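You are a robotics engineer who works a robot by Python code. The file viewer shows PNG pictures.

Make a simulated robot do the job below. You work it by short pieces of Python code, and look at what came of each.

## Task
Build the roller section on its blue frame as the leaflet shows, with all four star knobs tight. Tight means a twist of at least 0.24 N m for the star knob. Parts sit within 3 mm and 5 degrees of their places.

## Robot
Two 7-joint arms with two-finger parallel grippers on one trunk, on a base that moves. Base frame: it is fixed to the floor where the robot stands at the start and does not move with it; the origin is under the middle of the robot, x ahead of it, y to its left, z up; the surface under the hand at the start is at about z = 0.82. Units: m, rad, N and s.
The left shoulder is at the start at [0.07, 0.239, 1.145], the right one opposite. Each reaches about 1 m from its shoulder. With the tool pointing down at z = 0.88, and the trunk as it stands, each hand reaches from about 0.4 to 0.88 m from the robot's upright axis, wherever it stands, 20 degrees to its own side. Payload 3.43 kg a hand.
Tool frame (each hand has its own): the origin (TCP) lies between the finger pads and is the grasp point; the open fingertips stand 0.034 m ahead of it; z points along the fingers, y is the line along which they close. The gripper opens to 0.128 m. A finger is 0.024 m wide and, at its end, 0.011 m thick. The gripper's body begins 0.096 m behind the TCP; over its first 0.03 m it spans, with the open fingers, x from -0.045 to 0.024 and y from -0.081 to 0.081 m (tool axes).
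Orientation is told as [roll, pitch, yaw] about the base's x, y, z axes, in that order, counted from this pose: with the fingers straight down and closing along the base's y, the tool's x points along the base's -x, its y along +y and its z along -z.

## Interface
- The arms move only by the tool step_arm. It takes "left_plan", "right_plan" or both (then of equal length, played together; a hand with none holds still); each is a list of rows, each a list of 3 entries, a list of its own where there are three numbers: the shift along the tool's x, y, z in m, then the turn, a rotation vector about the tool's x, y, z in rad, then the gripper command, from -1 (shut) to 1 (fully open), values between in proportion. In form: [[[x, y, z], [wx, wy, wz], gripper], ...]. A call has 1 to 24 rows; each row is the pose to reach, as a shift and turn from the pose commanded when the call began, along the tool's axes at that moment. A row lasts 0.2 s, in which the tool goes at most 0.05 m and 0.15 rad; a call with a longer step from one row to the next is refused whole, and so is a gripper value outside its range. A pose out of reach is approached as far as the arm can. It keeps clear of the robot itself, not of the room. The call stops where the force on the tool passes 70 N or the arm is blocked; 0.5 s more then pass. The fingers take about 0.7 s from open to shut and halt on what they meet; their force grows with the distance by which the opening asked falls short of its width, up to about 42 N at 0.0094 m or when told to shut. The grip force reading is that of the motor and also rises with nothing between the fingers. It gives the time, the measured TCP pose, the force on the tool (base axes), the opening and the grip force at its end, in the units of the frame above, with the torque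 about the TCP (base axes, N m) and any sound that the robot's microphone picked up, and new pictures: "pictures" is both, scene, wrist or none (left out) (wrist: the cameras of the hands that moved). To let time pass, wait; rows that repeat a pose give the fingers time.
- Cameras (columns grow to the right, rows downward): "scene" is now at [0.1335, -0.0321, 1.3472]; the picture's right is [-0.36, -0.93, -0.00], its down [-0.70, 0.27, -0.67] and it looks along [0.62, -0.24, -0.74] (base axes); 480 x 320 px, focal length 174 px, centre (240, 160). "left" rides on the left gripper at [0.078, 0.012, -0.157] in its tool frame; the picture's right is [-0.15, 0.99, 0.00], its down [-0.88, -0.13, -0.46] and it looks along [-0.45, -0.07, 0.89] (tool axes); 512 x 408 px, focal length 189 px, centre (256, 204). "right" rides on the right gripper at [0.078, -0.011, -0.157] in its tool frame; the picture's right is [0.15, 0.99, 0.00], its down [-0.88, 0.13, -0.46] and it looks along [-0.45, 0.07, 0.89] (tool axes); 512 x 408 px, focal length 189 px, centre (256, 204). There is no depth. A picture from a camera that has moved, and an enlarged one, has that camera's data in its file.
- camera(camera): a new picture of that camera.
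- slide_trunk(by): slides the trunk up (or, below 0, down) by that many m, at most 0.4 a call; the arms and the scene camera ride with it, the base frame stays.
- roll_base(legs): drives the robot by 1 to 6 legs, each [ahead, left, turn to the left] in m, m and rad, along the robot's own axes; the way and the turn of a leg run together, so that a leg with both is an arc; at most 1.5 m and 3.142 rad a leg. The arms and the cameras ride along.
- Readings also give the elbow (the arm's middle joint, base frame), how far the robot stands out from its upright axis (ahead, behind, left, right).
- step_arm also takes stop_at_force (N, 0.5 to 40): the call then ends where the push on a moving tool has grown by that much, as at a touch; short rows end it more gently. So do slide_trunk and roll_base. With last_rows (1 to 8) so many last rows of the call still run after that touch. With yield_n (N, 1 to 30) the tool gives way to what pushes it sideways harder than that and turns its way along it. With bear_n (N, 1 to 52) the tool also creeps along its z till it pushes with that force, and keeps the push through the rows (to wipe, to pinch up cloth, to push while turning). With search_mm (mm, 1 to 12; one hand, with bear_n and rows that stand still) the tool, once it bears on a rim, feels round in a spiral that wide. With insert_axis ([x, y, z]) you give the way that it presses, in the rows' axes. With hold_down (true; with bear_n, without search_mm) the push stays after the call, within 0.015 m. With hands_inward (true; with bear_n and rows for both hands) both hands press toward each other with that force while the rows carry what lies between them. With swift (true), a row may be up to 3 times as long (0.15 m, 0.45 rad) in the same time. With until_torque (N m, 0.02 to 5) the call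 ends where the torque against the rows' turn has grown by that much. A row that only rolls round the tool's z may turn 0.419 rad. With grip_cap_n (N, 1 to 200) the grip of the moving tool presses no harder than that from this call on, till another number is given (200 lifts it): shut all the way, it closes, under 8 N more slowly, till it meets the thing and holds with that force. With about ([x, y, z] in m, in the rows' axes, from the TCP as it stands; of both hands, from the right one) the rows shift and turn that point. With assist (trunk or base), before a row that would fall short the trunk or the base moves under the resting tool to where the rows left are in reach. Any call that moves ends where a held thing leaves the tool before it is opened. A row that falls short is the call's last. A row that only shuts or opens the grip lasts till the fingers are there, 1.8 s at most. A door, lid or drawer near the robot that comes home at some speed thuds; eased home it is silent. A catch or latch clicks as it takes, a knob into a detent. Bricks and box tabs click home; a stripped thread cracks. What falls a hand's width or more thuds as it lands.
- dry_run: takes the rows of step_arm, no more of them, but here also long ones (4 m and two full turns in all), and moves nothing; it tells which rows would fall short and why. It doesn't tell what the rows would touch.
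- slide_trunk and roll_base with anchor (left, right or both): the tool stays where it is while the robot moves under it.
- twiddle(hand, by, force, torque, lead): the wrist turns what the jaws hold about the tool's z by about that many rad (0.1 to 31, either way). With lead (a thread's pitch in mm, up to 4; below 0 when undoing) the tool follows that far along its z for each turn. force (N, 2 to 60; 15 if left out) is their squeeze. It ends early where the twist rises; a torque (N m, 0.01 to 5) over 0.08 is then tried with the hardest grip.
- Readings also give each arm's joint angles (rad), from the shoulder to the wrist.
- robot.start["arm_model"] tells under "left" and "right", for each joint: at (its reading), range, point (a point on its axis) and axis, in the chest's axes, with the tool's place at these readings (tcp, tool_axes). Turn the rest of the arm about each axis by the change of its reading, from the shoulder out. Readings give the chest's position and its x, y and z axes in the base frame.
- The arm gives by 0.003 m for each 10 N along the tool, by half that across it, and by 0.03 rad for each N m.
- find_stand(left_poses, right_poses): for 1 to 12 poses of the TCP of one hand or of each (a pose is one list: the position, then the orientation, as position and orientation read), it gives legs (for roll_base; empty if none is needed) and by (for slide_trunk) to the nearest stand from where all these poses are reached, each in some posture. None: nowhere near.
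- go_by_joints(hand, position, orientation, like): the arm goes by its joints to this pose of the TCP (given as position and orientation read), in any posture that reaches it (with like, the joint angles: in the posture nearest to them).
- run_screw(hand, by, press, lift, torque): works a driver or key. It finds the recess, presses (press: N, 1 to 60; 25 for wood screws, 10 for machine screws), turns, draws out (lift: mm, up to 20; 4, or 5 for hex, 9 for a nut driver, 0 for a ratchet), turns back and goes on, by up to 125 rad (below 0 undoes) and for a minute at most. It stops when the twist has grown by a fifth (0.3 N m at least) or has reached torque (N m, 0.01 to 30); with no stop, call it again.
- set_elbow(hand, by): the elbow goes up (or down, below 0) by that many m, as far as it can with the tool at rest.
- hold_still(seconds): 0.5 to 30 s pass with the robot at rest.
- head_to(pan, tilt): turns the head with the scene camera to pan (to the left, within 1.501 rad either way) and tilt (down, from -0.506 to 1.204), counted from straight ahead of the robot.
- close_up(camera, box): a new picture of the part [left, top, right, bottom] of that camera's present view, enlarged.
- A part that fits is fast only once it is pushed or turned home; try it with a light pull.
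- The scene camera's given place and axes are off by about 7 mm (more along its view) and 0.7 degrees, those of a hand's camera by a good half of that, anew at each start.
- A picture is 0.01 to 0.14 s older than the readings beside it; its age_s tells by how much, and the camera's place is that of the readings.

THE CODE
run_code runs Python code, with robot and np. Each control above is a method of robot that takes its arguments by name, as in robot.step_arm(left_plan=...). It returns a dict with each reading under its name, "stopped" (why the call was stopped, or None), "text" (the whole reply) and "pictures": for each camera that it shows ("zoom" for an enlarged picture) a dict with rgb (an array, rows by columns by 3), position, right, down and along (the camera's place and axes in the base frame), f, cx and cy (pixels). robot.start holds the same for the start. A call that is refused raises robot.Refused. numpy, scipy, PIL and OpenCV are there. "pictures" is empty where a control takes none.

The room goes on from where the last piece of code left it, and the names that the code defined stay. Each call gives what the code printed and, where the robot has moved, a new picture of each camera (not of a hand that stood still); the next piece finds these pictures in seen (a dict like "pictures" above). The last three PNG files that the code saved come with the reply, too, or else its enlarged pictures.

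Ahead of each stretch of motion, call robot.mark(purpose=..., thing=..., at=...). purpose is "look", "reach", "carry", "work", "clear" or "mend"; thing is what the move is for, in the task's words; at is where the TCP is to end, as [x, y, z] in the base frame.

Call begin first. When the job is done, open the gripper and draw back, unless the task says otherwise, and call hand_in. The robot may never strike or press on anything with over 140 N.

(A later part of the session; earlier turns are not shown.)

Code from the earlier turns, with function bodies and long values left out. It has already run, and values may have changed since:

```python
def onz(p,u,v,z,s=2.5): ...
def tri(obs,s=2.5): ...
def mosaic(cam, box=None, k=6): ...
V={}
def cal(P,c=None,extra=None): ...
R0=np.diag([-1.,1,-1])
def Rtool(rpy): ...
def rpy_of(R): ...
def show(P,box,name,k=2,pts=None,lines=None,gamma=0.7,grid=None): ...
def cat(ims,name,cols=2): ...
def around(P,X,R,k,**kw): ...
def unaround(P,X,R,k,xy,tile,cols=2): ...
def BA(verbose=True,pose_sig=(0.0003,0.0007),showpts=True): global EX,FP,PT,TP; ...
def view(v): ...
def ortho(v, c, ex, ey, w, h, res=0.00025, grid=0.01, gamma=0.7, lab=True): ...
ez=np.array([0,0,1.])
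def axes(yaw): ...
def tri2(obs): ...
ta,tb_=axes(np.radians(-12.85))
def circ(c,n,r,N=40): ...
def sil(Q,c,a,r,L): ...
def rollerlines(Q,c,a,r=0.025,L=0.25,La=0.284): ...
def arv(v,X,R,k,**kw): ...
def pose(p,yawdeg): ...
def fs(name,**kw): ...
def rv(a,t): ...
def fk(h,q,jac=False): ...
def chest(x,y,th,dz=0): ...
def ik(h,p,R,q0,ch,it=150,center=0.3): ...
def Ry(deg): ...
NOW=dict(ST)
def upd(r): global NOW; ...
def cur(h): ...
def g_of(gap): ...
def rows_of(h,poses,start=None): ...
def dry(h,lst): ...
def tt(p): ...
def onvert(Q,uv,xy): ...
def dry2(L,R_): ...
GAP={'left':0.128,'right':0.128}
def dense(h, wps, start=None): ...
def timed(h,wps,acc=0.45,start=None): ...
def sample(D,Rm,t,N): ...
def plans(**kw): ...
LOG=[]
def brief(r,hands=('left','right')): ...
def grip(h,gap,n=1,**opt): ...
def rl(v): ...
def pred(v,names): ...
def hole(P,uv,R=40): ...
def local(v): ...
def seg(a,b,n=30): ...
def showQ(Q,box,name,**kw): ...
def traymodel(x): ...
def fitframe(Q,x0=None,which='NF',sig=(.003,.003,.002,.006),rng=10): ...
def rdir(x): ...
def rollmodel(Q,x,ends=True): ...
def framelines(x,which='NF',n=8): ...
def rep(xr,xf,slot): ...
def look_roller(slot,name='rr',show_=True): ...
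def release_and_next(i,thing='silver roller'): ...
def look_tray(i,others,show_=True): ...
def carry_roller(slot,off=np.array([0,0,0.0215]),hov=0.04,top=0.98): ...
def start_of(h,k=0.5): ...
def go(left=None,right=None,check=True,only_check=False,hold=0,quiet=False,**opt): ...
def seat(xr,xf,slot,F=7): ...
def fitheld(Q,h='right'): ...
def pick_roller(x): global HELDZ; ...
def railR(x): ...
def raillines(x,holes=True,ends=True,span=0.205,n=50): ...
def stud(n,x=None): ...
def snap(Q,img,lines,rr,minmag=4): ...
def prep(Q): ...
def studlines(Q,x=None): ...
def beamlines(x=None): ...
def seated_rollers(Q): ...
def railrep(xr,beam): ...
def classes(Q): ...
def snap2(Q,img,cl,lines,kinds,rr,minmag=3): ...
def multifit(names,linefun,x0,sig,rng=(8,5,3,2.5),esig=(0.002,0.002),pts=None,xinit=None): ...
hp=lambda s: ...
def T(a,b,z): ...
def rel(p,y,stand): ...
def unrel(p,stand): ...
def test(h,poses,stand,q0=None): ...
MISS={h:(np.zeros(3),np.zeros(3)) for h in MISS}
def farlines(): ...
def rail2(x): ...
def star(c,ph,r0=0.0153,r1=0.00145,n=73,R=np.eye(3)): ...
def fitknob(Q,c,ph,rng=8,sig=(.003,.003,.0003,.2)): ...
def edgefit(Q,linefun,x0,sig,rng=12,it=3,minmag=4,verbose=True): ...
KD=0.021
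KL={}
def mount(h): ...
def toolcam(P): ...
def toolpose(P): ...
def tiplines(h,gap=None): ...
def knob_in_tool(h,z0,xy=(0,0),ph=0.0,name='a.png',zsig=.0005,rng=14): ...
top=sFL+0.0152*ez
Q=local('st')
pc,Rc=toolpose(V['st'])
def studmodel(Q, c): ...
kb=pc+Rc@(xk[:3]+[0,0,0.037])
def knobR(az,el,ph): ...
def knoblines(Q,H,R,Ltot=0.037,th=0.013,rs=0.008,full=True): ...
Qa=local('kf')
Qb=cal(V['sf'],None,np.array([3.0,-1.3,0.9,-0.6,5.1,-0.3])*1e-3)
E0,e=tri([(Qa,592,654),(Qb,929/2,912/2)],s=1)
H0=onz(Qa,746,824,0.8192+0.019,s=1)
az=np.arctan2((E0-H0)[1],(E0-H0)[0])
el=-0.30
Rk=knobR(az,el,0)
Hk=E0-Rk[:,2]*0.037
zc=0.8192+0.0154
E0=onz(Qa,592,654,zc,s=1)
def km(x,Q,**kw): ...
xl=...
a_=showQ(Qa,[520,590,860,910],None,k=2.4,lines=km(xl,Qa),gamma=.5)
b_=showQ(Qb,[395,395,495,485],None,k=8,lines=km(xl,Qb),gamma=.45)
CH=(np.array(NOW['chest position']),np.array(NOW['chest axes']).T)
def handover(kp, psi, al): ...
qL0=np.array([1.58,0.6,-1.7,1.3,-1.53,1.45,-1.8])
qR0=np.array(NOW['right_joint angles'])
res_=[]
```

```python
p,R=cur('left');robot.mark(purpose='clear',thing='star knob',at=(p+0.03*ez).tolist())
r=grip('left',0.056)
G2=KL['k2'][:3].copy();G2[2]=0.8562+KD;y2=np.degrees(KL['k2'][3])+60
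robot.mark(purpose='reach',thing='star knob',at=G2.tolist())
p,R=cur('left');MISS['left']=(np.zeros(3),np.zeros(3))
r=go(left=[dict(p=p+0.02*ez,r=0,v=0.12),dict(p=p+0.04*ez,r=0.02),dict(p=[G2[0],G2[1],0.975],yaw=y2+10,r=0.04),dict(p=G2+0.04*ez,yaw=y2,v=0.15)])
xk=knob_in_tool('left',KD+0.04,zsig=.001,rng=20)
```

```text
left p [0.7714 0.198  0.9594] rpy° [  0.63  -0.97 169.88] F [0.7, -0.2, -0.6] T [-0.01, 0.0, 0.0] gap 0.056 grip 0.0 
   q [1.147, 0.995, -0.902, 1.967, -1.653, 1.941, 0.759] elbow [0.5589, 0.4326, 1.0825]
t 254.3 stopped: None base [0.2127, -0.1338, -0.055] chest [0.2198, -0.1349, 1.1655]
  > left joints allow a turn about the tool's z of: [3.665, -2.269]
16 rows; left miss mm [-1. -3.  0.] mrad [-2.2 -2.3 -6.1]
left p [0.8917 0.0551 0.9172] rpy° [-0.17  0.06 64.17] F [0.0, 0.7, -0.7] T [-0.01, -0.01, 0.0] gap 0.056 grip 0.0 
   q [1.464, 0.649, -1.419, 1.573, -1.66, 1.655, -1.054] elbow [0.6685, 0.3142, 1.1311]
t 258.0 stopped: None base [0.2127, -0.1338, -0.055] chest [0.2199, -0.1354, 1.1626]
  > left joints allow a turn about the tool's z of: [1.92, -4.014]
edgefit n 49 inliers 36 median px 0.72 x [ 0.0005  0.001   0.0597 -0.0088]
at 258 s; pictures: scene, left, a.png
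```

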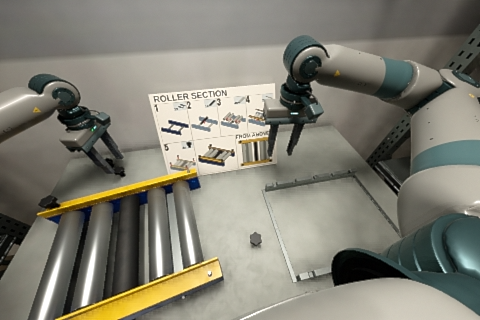

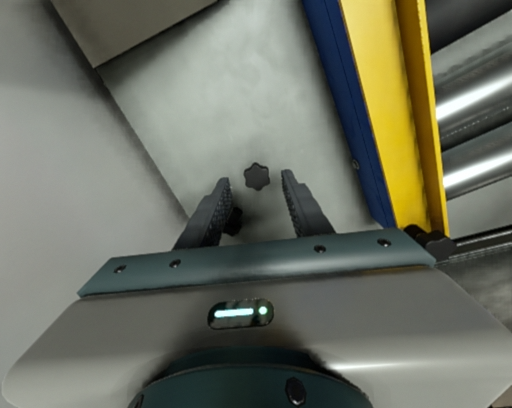

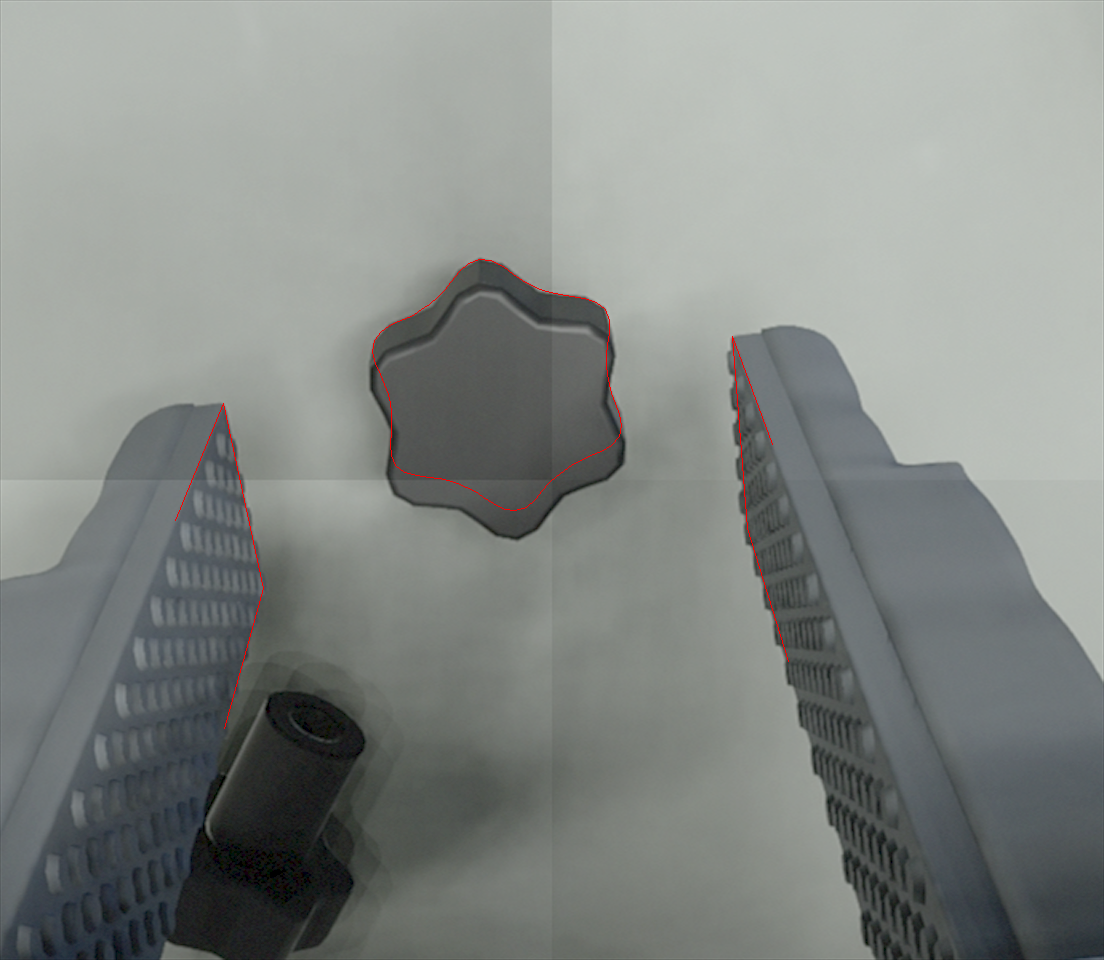

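```python
def knobsil(x):  # in tool axes: top centre x[:3], lobe phase x[3]; camera on the +x side
    t=np.linspace(-1.25,1.25,34);out=[]
    for off,dz in((0,0.0133),(np.pi,0.0007)):
        a=t+off;r=0.0158+0.00145*np.cos(6*(a-x[3]))+0.0002*np.cos(12*(a-x[3]));out.append(np.array(x[:3])+np.stack([r*np.cos(a),r*np.sin(a),0*a+dz],1))
    a=t;r=0.0151+0.00145*np.cos(6*(a-x[3]));out.append(np.array(x[:3])+np.stack([r*np.cos(a),r*np.sin(a),0*a],1)[::2])
    return out
def knob_in_tool(h,z0,xy=(0,0),ph=0.0,name='a.png',zsig=.0007,rng=20):
    box=[205,135,320,235] if h=='left' else [200,135,320,235]
    V['kt']=mosaic(h,box,k=6);Q=toolcam(V['kt'])
    x=edgefit(Q,lambda x:knobsil(x)[:2],np.r_[xy[0],xy[1],z0,ph],np.array((.003,.003,zsig,.06)),rng=rng,it=5,minmag=3)
    if name: showQ(Q,[0,0,Q['rgb'].shape[1],Q['rgb'].shape[0]],name,k=1.3,lines=knobsil(x)+tiplines(h),gamma=.5)
    return x
def onto_knob(h,xk,kd=KD):
    p,R=cur(h);q=p+R@(xk[:3]-[0,0,kd]);yaw=NOW[h+'_orientation'][2]-xk[3]
    return go(**{h:[dict(p=q+0.02*ez,R=Rtool([0,0,yaw]),r=0.005,v=0.06),dict(p=q,v=0.06)]})
xk=knob_in_tool('left',cur('left')[0][2]-0.8565,name='b.png');print(xk)
assert np.abs(xk[:2]).max()<0.006
r=onto_knob('left',xk);xk=knob_in_tool('left',KD)
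```

```text
edgefit n 63 inliers 59 median px 0.49 x [-0.0036  0.0005  0.0599 -0.0065]
[-0.0036  0.0005  0.0599 -0.0065]
4 rows; left miss mm [-0.1 -1.5 -0.8] mrad [-4.  -1.4 -4.5]
left p [0.8928 0.0569 0.8775] rpy° [-0.17  0.17 64.29] F [-0.3, 0.9, -0.4] T [0.02, 0.01, 0.0] gap 0.056 grip 0.1 
   q [1.408, 0.651, -1.436, 1.559, -1.702, 1.599, -1.068] elbow [0.6642, 0.3181, 1.1081]
t 259.2 stopped: None base [0.2127, -0.1338, -0.055] chest [0.2202, -0.1354, 1.1626]
  > left joints allow a turn about the tool's z of: [1.92, -4.014]
edgefit n 58 inliers 56 median px 0.57 x [-0.0006  0.0009  0.0202 -0.0019]
at 259 s; pictures: scene, left, b.png, a.png
```

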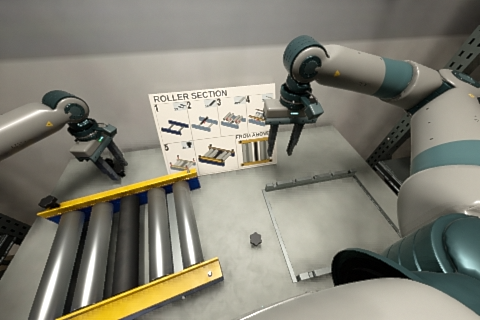

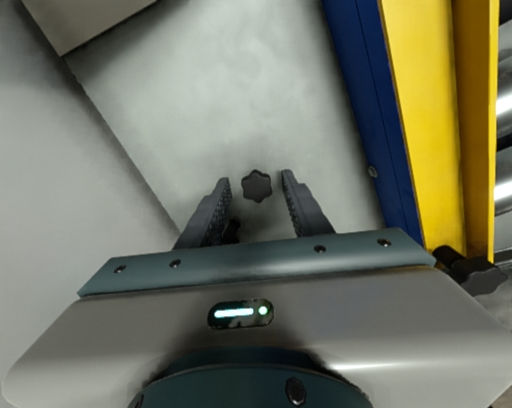

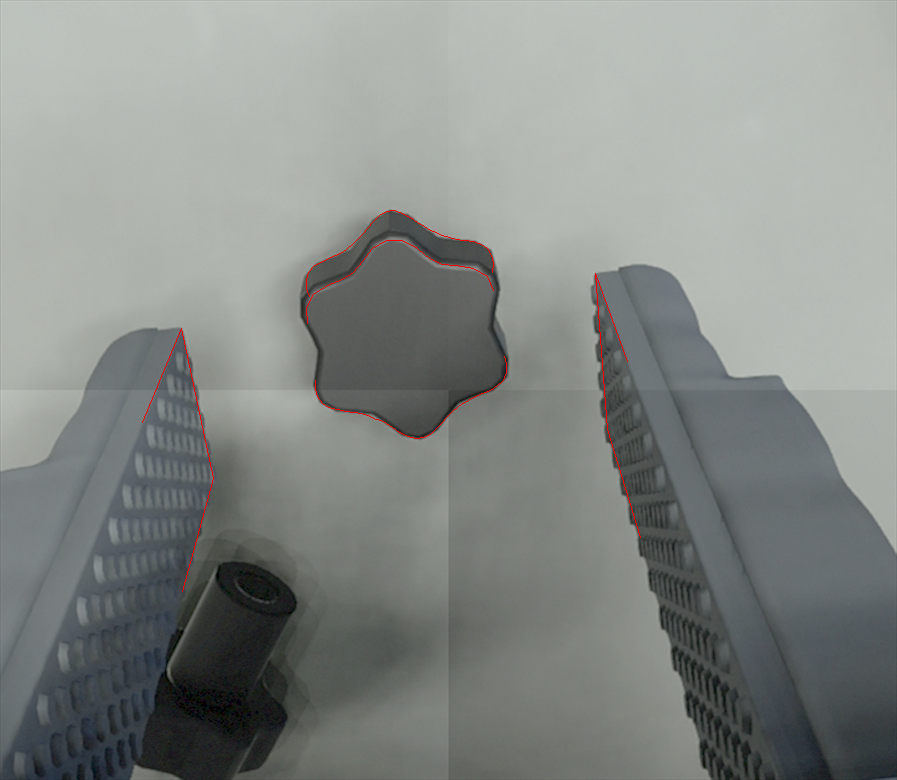

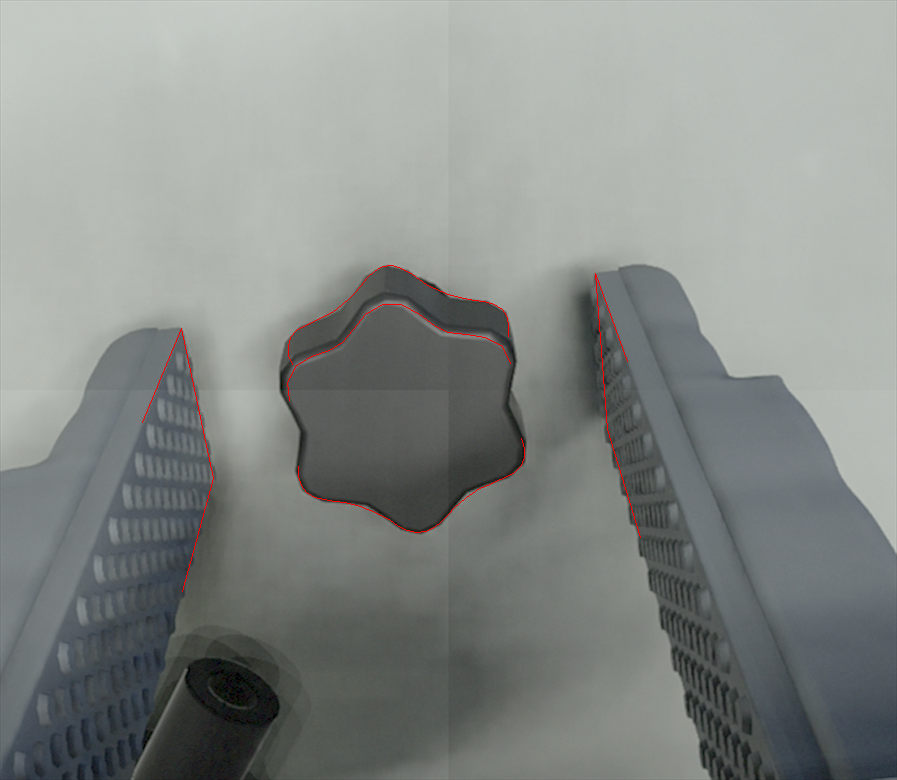

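```python
r=grip('left',0.0);assert 0.026<r['left_finger_gap']<0.033
def knob_to_stud(h,n,yaw,kz,via=None):
    p,R=cur(h);top=stud(n)+0.0152*ez
    robot.mark(purpose='carry',thing='star knob',at=(top+(0.031+kz)*ez).tolist())
    hov=top+(0.046+0.038+kz)*ez
    return go(**{h:[dict(p=p+0.02*ez,r=0,v=0.12),dict(p=[p[0],p[1],1.005],r=0.045)]+(via or [])+[dict(p=hov,yaw=yaw)]})
def look_stud(h,n,kz):
    global Q,pc,Rc,kb,top,xk
    xk=knob_in_tool(h,kz,name=None,rng=10);top=stud(n)+0.0152*ez
    V['st']=mosaic(h,[200,120,320,215],k=6);Q=local('st');Q['cam']='none';pc,Rc=toolpose(V['st']);kb=pc+Rc@(xk[:3]+[0,0,0.038])
    cat([around(Q,top,45,8,lines=studmodel(Q,top),gamma=.6),around(Q,top,45,8,gamma=.6)],'a.png');print('knob foot',kb,'stud',top,'tcp',cur(h)[0],pc)
def studmodel(Q,c): return [circ(c,ez,0.003,24),circ(c-0.001*ez,ez,0.004,24),circ(c-0.0122*ez,ez,0.004,24)]
r=knob_to_stud('left','FR',66,0.0202);look_stud('left','FR',0.0202)
```

```text
left p [0.8929 0.0572 0.8773] rpy° [ 0.    0.06 64.52] F [0.3, -0.1, -0.2] T [0.01, -0.01, 0.0] gap 0.0306 grip 42.2 
   q [1.408, 0.649, -1.436, 1.557, -1.702, 1.6, -1.065] elbow [0.6642, 0.3181, 1.1081]
t 259.8 stopped: None base [0.2127, -0.1338, -0.055] chest [0.2202, -0.1354, 1.1626]
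  > left joints allow a turn about the tool's z of: [1.92, -4.014]
11 rows; left miss mm [-0.1 -1.3 -0.8] mrad [ 4.2 -3.  -4.9]
left p [ 0.7412 -0.1747  1.0123] rpy° [-0.06 -0.29 65.72] F [0.0, -0.2, -0.6] T [0.0, -0.03, 0.0] gap 0.0306 grip 41.8 
   q [1.635, 0.271, -1.428, 1.833, -1.475, 1.71, -0.368] elbow [0.7202, 0.1592, 1.2016]
t 262.6 stopped: None base [0.2127, -0.1338, -0.055] chest [0.221, -0.1363, 1.17]
  > left joints allow a turn about the tool's z of: [2.618, -4.014]
edgefit n 62 inliers 58 median px 0.49 x [-0.0002 -0.0001  0.0197 -0.0001]
knob foot [ 0.7418 -0.174   0.954 ] stud [ 0.7413 -0.1734  0.9089] tcp [ 0.7412 -0.1747  1.0123] [ 0.7417 -0.1742  1.0117]
at 263 s; pictures: scene, left, a.png
```

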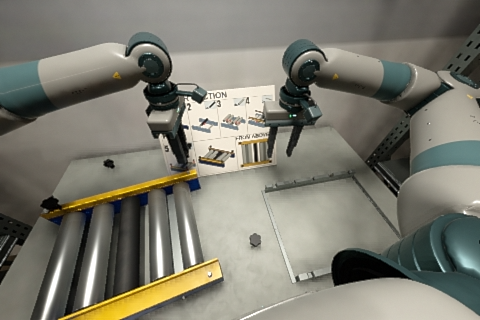

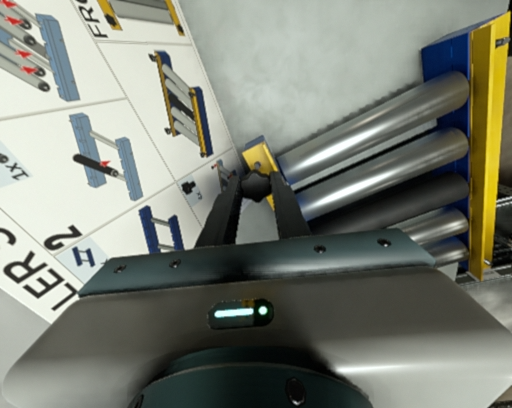

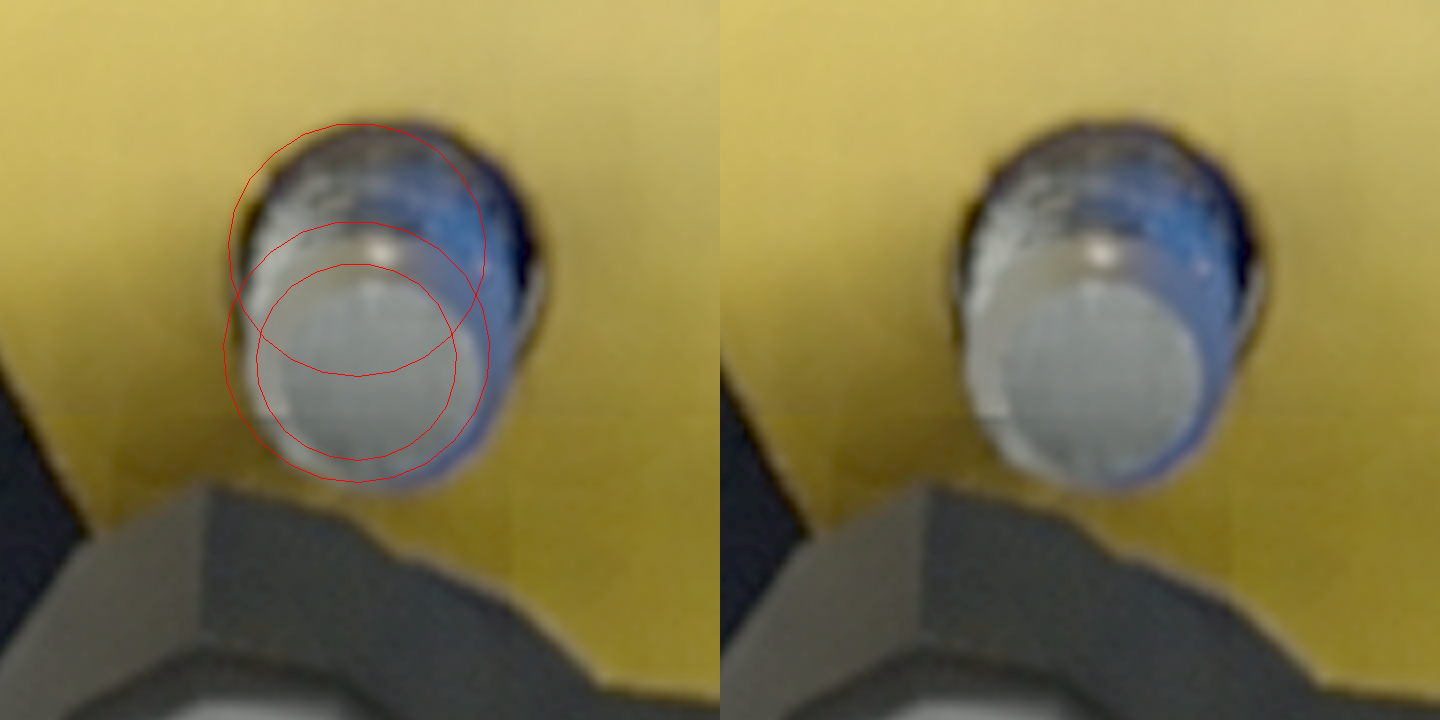

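```python
def lower_knob(h,xy,k=0.3):
    uv=unaround(Q,top,45,8,xy,0);S_=onz(Q,*uv,top[2],s=1);d=S_-kb;print('stud - foot',(d*1e3).round(1))
    p,R=cur(h);q=p+[d[0],d[1],0];zc=p[2]+d[2];print('rim contact z',round(zc,4))
    MISS[h]=(MISS[h][0]*k*2*np.array([1,1,0]),np.zeros(3))
    r=go(**{h:[dict(p=q-0.02*ez,r=0.003,v=0.04),dict(p=[q[0],q[1],zc-0.009],v=0.025)]},stop_at_force=4)
    print('sunk mm',round((zc-r[h+'_position'][2])*1e3,1));return r,zc
r,zc=lower_knob('left',(381,378))
V['ss']=mosaic('scene',[150,140,220,200],k=6);show(V['ss'],[60,60,360,300],'b.png',k=3.5,gamma=.55)
```

```text
stud - foot [ -0.9   1.3 -45.1]
rim contact z 0.9672
10 rows; left miss mm [1.1 0.1 3.4] mrad [ 1.7  1.4 11. ]
left p [ 0.7414 -0.1733  0.9616] rpy° [ 0.06 -0.34 66.35] F [-0.3, 1.8, -0.2] T [0.05, 0.04, 0.01] gap 0.0306 grip 41.9 
   q [1.562, 0.278, -1.478, 1.854, -1.559, 1.663, -0.356] elbow [0.7223, 0.1653, 1.1699]
t 265.7 stopped: stopped in row 10 (left hand): the force on the tool changed by as much as was asked; the commanded pose now lies on the row's line, as far along as the tool got base [0.2127, -0.1338, -0.055] chest [0.2209, -0.136, 1.17]
  > left joints allow a turn about the tool's z of: [2.618, -3.316]
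  > stopped in row 10 (left hand): the force on the tool changed by as much as was asked; the commanded pose now lies on the row's line, as far along as the tool got
sunk mm 5.6
at 266 s; pictures: scene, left, b.png
```

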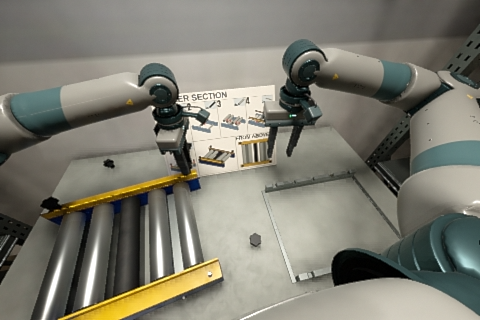

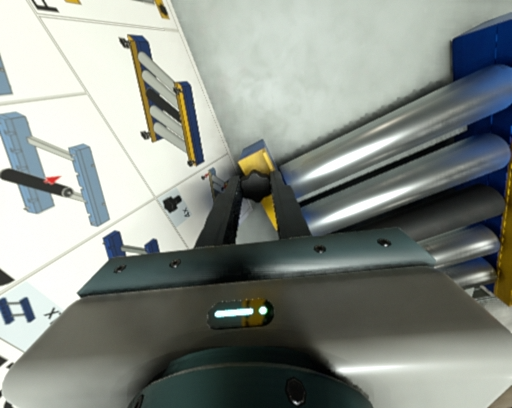

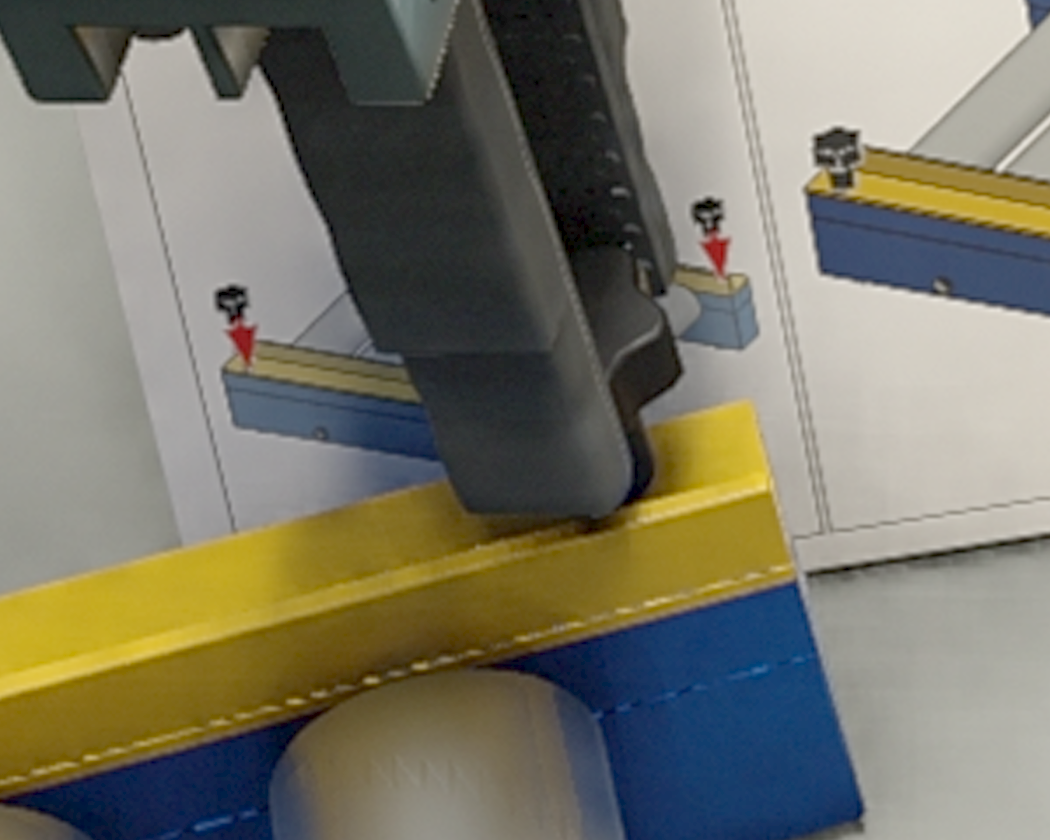

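```python
def screw(h,n,by=31):
    robot.mark(purpose='work',thing='star knob',at=(stud(n)+(0.003+0.038+0.0205)*ez).tolist())
    r=upd(robot.twiddle(hand=h,by=by,force=15,torque=0.4,lead=1.25));LOG.append(r);brief(r,[h]);GAP[h]=r[h+'_finger_gap'];MISS[h]=(np.zeros(3),np.zeros(3))
    xk=knob_in_tool(h,0.022,zsig=.002);pc,Rc=toolpose(V['kt']);print('knob top',pc+Rc@xk[:3],'seated would be',stud(n)+0.041*ez);return r
r=screw('left','FR')
V['ss']=mosaic('scene',[150,140,220,200],k=6);show(V['ss'],[60,60,360,300],'b.png',k=3.5,gamma=.55)
```

```text
left p [ 0.7404 -0.1712  0.9581] rpy° [ -0.34  -0.8  -64.17] F [0.8, -0.3, 0.1] T [0.01, 0.01, 0.01] gap 0.0483 grip 0.1 
   q [1.508, 0.286, -1.419, 1.862, -1.595, 1.7, -2.637] elbow [0.7214, 0.1661, 1.1504]
t 327.9 stopped: None base [0.2127, -0.1338, -0.055] chest [0.221, -0.1363, 1.17]
  > fingers rolled: 17.977
  > strokes: 7
edgefit n 61 inliers 55 median px 0.45 x [ 0.0004 -0.0003  0.0203  0.0041]
knob top [ 0.7407 -0.1737  0.937 ] seated would be [ 0.7413 -0.1734  0.9347]
at 328 s; pictures: scene, left, a.png, b.png
```

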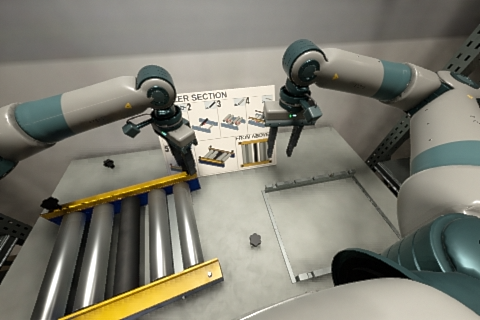

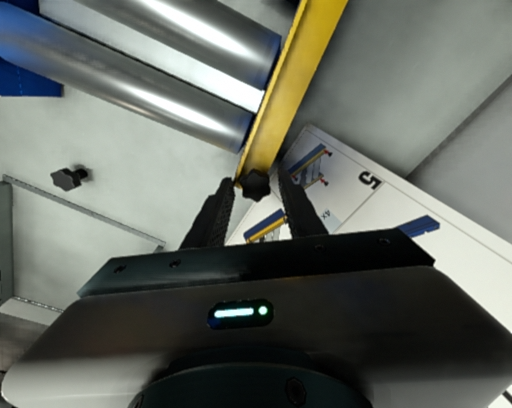

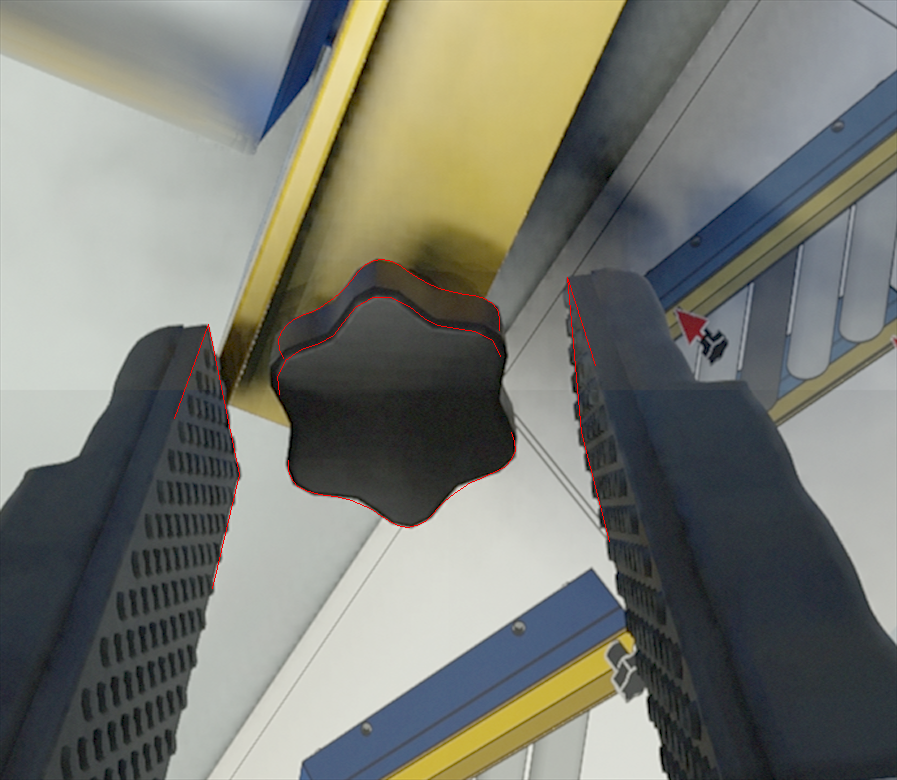

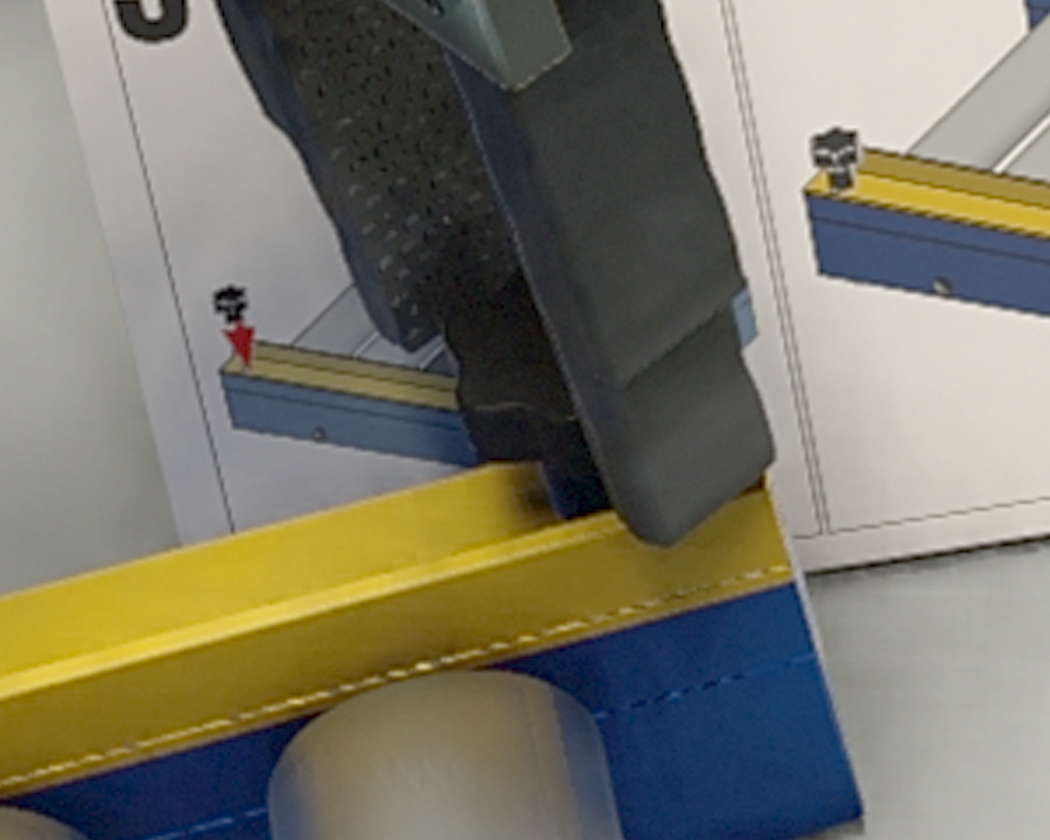

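```python
r=screw('left','FR',by=20)
```

```text
left p [ 0.7431 -0.1718  0.9572] rpy° [  0.23   0.46 112.19] F [-0.2, -0.3, 0.1] T [-0.01, -0.01, -0.01] gap 0.049 grip 0.1 
   q [1.471, 0.278, -1.377, 1.859, -1.62, 1.747, 0.436] elbow [0.7225, 0.1656, 1.1366]
t 382.0 stopped: the twist at the wrist rose to the torque asked for base [0.2127, -0.1338, -0.055] chest [0.221, -0.1365, 1.17]
  > fingers rolled: 7.767
  > strokes: 5
  > stopped: the twist at the wrist rose to the torque asked for
edgefit n 58 inliers 53 median px 0.65 x [0.0007 0.0005 0.0196 0.0249]
knob top [ 0.7409 -0.1732  0.9361] seated would be [ 0.7413 -0.1734  0.9347]
at 382 s; pictures: scene, left, a.png
```

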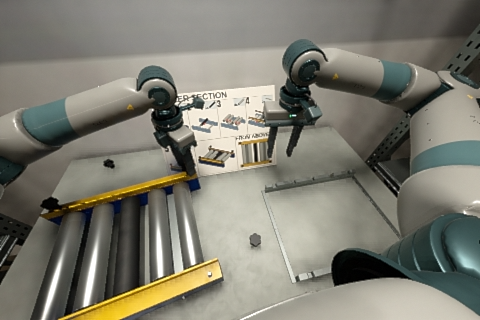

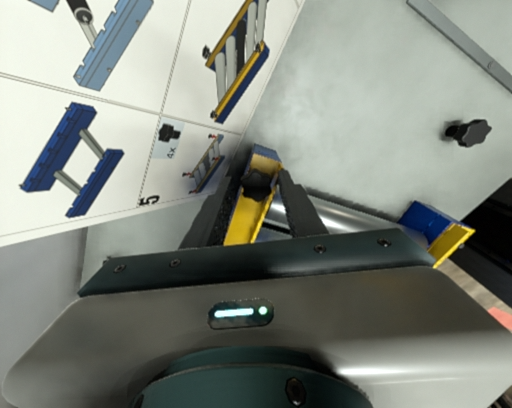

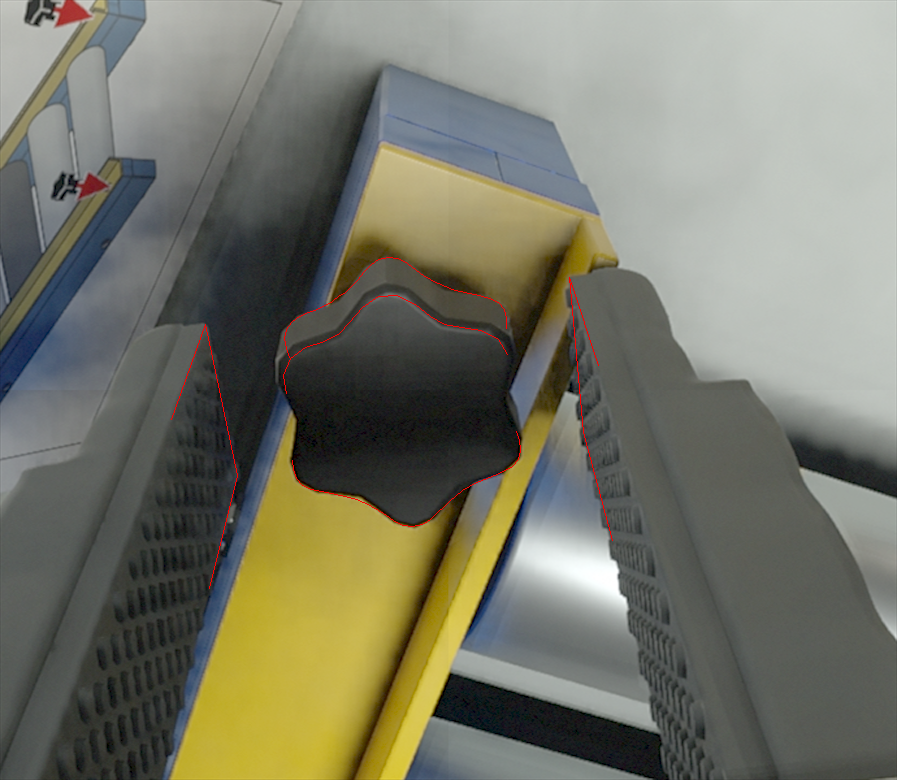

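```python
hd=-knobR(xl[3],0,0)[:,2];GS=xl[:3]+hd*0.006+ez*0.026;ys=np.degrees(xl[3])+180
p,R=cur('left');robot.mark(purpose='mend',thing='fallen star knob',at=GS.tolist())
r=go(left=[dict(p=p+0.02*ez,r=0,v=0.12),dict(p=p+0.042*ez,r=0.02),dict(p=T(0.80,0.16,1.0),yaw=70,r=0.06),dict(p=GS+0.10*ez-0.012*ta,yaw=ys,gap=0.04,r=0.04),dict(p=GS+0.042*ez-0.003*ta,v=0.12)])
V['kt']=mosaic('left',[205,125,320,235],k=6);Q=local('kt')
x2=edgefit(Q,lambda x:km(x,Q),xl,np.array([.003,.003,.0004,.03,.003,.0003,.0003,.0002]),rng=16,it=5,minmag=3)
pc,Rc=toolpose(V['kt']);print('stem end in tool',Rc.T@(x2[:3]-pc),np.degrees(x2[3])+180,np.degrees(rpy_of(Rc)))
showQ(Q,[0,0,690,660],'a.png',k=1.5,lines=km(x2,Q),gamma=.5)
```

```text
14 rows; left miss mm [-1.3 -0.1  0.3] mrad [ 1.5 -2.6 -3.6]
left p [0.9495 0.0935 0.9028] rpy° [ 0.   -0.17 30.37] F [-0.1, -1.1, -0.6] T [0.01, -0.02, 0.01] gap 0.0401 grip 0.2 
   q [1.471, 0.613, -1.454, 1.319, -1.67, 1.604, -1.857] elbow [0.6767, 0.2999, 1.1326]
t 385.4 stopped: None base [0.2127, -0.1338, -0.055] chest [0.2209, -0.1353, 1.1641]
  > left joints allow a turn about the tool's z of: [1.047, -4.887]
edgefit n 150 inliers 140 median px 0.46 x [ 0.9492  0.0914  0.8342 -2.6166 -0.0038  0.0381  0.0141  0.0083]
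stem end in tool [ 0.0026 -0.0002  0.0675] 30.081721964603673 [ 0.0195 -0.0972 30.3541]
at 385 s; pictures: scene, left, a.png
```

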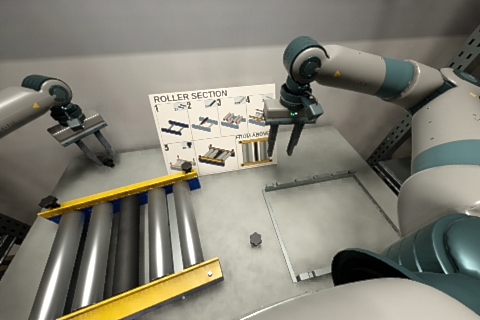

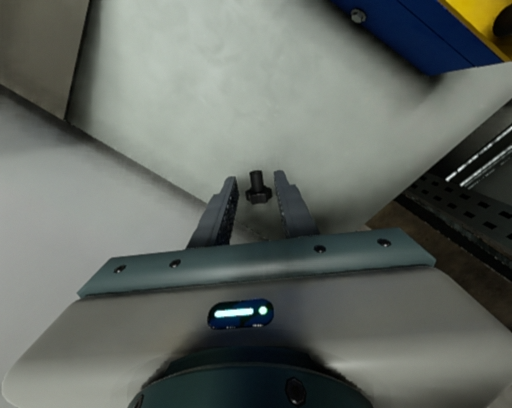

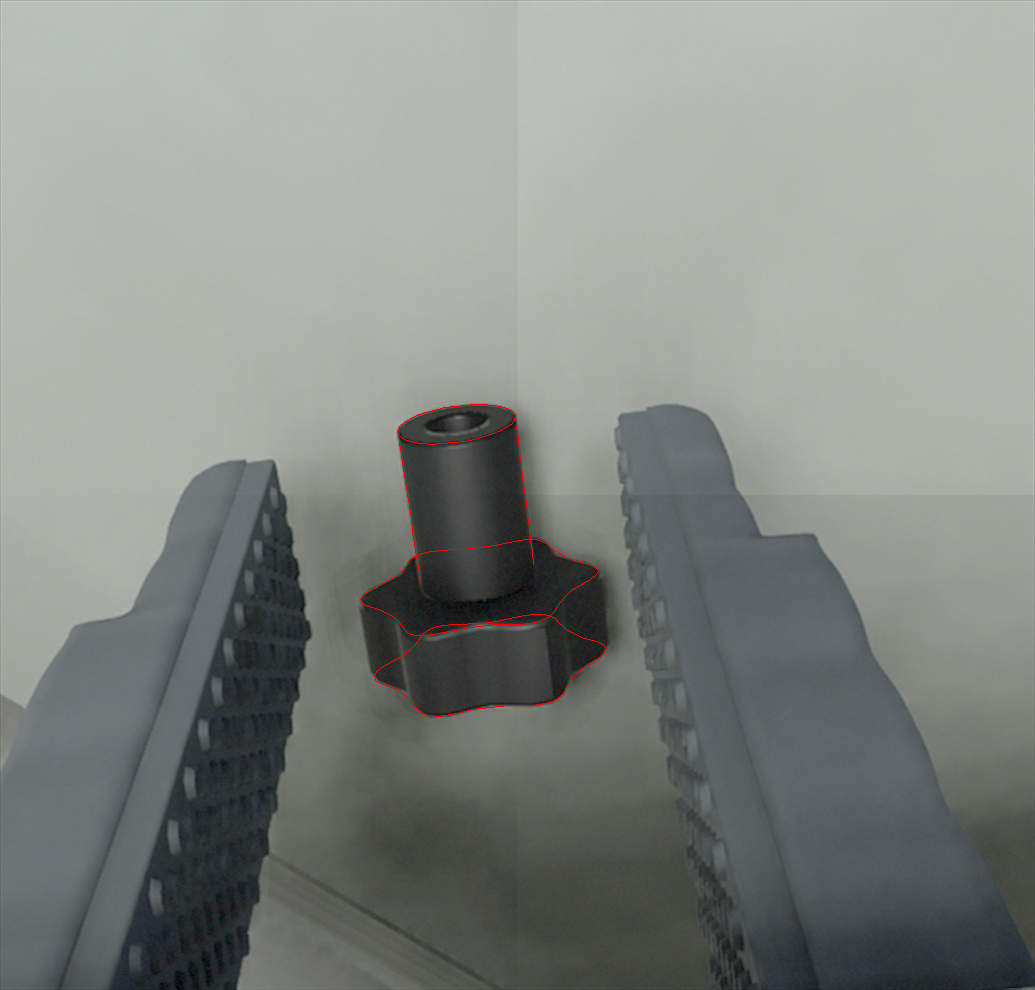

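```python
p,R=cur('left');q=p+R@(Rc.T@(x2[:3]-pc)-np.array([0.006,0,0.026]))
r=go(left=[dict(p=q+0.02*ez,R=Rtool([0,0,x2[3]+np.pi]),r=0.005,v=0.06),dict(p=q,v=0.06)])
def lying_in_tool(x0):
    V['kt']=mosaic('left',[205,135,320,235],k=6);Q=toolcam(V['kt'])
    x=edgefit(Q,lambda x:km(x,Q),x0,np.array([.003,.003,.001,.03,.02,.0001,.0001,.0001]),rng=14,it=5,minmag=3)
    showQ(Q,[0,0,690,600],'a.png',k=1.5,lines=km(x,Q)+tiplines('left'),gamma=.5);return x
xt=lying_in_tool(np.array([0.006,0,0.026,0,0,0.0381,0.0141,0.0083]))
assert abs(xt[0]-0.006)<0.003 and abs(xt[1])<0.003
r=grip('left',0.0);xt=lying_in_tool(xt)
```

```text
4 rows; left miss mm [-0.4 -0.1  0.2] mrad [ 1.  -1.7 -2. ]
left p [0.9523 0.095  0.8615] rpy° [ 0.   -0.11 29.97] F [0.6, 0.7, -0.1] T [0.01, 0.01, -0.01] gap 0.0401 grip 0.1 
   q [1.417, 0.604, -1.468, 1.295, -1.702, 1.546, -1.881] elbow [0.6745, 0.2985, 1.1122]
t 386.7 stopped: None base [0.2127, -0.1338, -0.055] chest [0.221, -0.1353, 1.1641]
  > left joints allow a turn about the tool's z of: [1.047, -4.887]
edgefit n 139 inliers 122 median px 0.47 x [ 0.005  -0.0007  0.0262 -0.0058  0.0025  0.0381  0.0141  0.0083]
left p [0.9525 0.095  0.8614] rpy° [ 0.06  0.   29.97] F [-0.9, 0.7, -0.7] T [0.02, -0.01, 0.0] gap 0.0151 grip 41.7 
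   q [1.417, 0.604, -1.468, 1.292, -1.702, 1.546, -1.881] elbow [0.6745, 0.2985, 1.1122]
t 387.2 stopped: None base [0.2127, -0.1338, -0.055] chest [0.221, -0.1354, 1.1641]
  > left joints allow a turn about the tool's z of: [1.047, -4.887]
edgefit n 87 inliers 79 median px 0.7 x [ 0.0049 -0.0012  0.0259  0.0003 -0.0092  0.0381  0.014   0.0083]
at 387 s; pictures: scene, left, a.png
```

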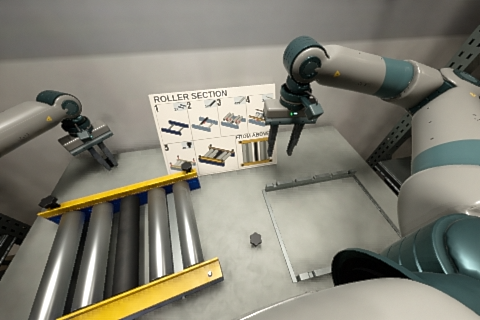

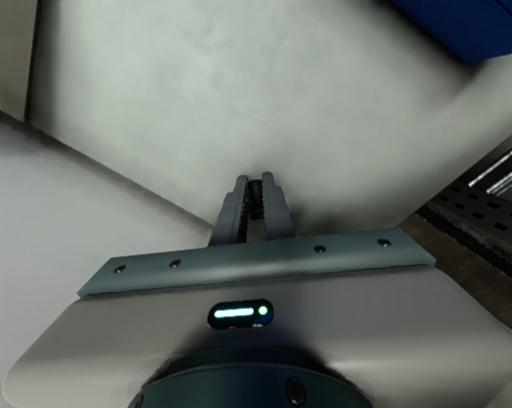

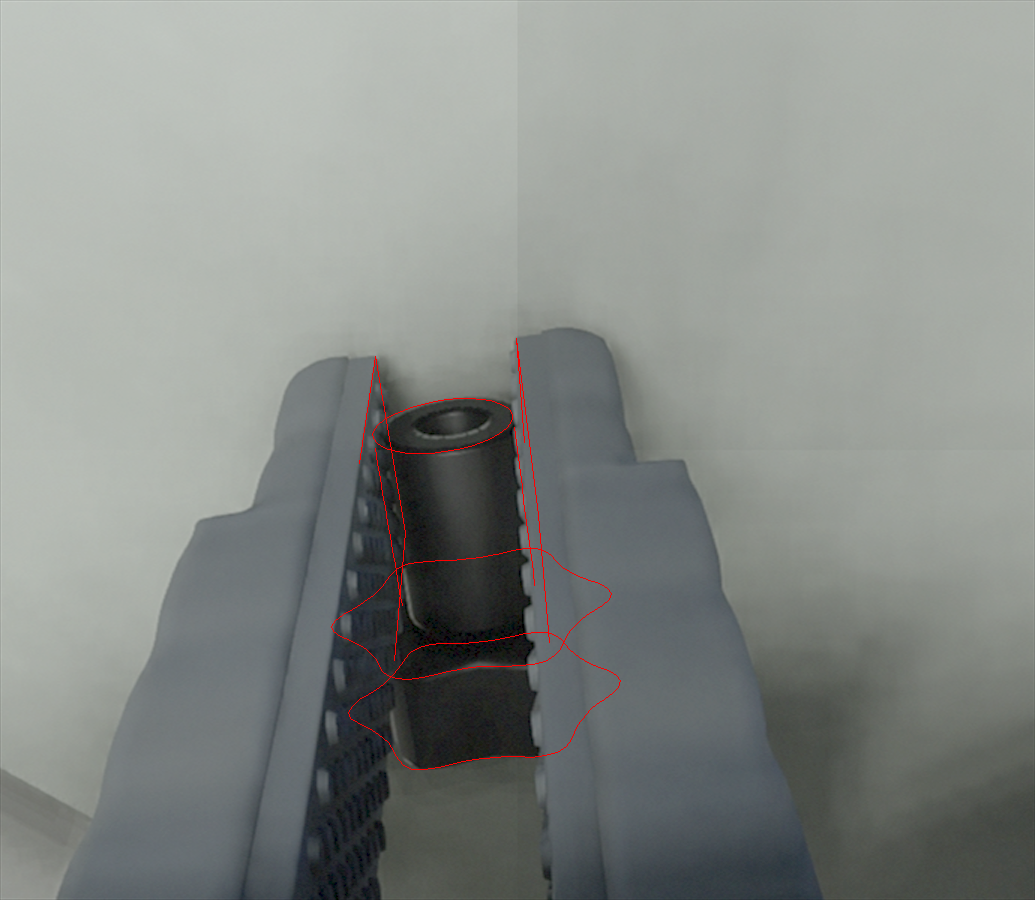

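```python
S3=(0.06,-0.17,-0.055);CH3=chest(*S3,0.018);res_=[]
def handover(kp,psi,al):
    RL=rv(ez,np.radians(psi))@rv([0,1,0],-np.radians(90-al))@R0
    up=-RL[:,0];pL=kp-up*0.033-RL[:,2]*0.026;z=-up;y=-RL[:,2]
    return (pL,RL),(kp+up*0.0215,np.stack([np.cross(y,z),y,z],1))
for kx,ky in[(0.60,-0.28),(0.66,-0.28),(0.60,-0.34),(0.66,-0.34)]:
  for psi in(-90,-75,-60):
    for al in(40,50):
        kp=np.array([kx,ky,0.97]);(pL,RL),(pR,RR)=handover(kp,psi,al)
        ql,e1,m1,el1=ik('left',pL,RL,qL0,CH3,it=60);qr,e2,m2,el2=ik('right',pR,RR,qR0,CH3,it=60)
        res_.append((min(m1.min(),m2.min())-100*(e1+e2),kx,ky,psi,al,ql.round(2),qr.round(2),tt(el1),tt(el2),tt(pR-0.236*RR[:,2])))
for t_ in sorted(res_,key=lambda t:-t[0])[:6]: print(round(t_[0],2),*t_[1:])
K0=np.array([0.4720,-0.2855,0.8565])
test('left',[('k0',K0+KD*ez,-19.7),('k0',K0+KD*ez,-79.7),('NL',stud('NL')+.07*ez,40),('NL',stud('NL')+.07*ez,100)],(*S3,0.018),qL0)
test('right',[('NR',stud('NR')+.07*ez,0),('NR',stud('NR')+.07*ez,-40)],(*S3,0.018),qR0)
```

```text
0.43 0.6 -0.34 -75 50 [ 1.82  0.37 -1.91  2.04 -1.87  0.62 -2.53] [ 1.04  0.77 -0.83  1.73 -1.14  1.51 -2.57] [0.497 0.287 1.253] [ 0.538 -0.606  1.019] [ 0.753 -0.372  1.136]
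0.42 0.6 -0.34 -75 40 [ 1.7   0.44 -1.88  2.09 -2.18  0.53 -2.37] [ 1.23  0.81 -1.05  1.79 -1.18  1.47 -2.51] [0.489 0.316 1.206] [ 0.553 -0.611  1.072] [ 0.738 -0.344  1.167]
0.39 0.66 -0.34 -75 40 [ 1.88  0.36 -2.13  1.91 -2.02  0.24 -2.44] [ 1.27  0.7  -1.07  1.56 -1.19  1.53 -2.62] [0.493 0.283 1.273] [ 0.577 -0.572  1.077] [ 0.796 -0.331  1.167]
0.37 0.6 -0.28 -75 50 [ 1.83  0.52 -1.93  2.12 -1.83  0.61 -2.63] [ 1.09  0.69 -0.91  1.77 -1.18  1.42 -2.48] [0.465 0.341 1.25 ] [ 0.557 -0.574  1.02 ] [ 0.739 -0.314  1.136]
0.35 0.6 -0.28 -75 40 [ 1.76  0.58 -1.96  2.16 -2.14  0.46 -2.44] [ 1.27  0.71 -1.12  1.81 -1.22  1.39 -2.4 ] [0.453 0.364 1.221] [ 0.575 -0.575  1.075] [ 0.725 -0.286  1.167]
0.3 0.66 -0.28 -75 40 [ 1.97  0.45 -2.27  1.97 -2.02  0.13 -2.47] [ 1.3   0.62 -1.11  1.58 -1.22  1.46 -2.53] [0.465 0.318 1.298] [ 0.593 -0.538  1.078] [ 0.783 -0.273  1.167]
  k0     [ 1.63  0.05 -1.77  1.97 -1.59  1.36 -1.52] err 0.000 margin 0.45 j2 elbow(t) [0.548 0.156 1.184]
  k0     [ 1.64  0.05 -1.78  1.97 -1.59  1.35 -2.57] err 0.000 margin 0.44 j7 elbow(t) [0.548 0.156 1.186]
  NL     [ 1.7   1.44 -1.59  2.36 -1.48  1.64 -1.47] err 0.000 margin 0.16 j4 elbow(t) [0.14  0.524 1.174]
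  NL     [ 1.7   1.44 -1.59  2.36 -1.48  1.64 -0.42] err 0.000 margin 0.16 j4 elbow(t) [0.14  0.524 1.175]
  NR     [ 1.85  0.15 -1.72  2.18 -1.4   1.33 -1.2 ] err 0.000 margin 0.33 j4 elbow(t) [ 0.617 -0.337  1.276]
  NR     [ 1.85  0.15 -1.72  2.18 -1.4   1.32 -0.5 ] err 0.000 margin 0.33 j4 elbow(t) [ 0.616 -0.337  1.277]
at 387 s; pictures: none, as the robot has not moved
```

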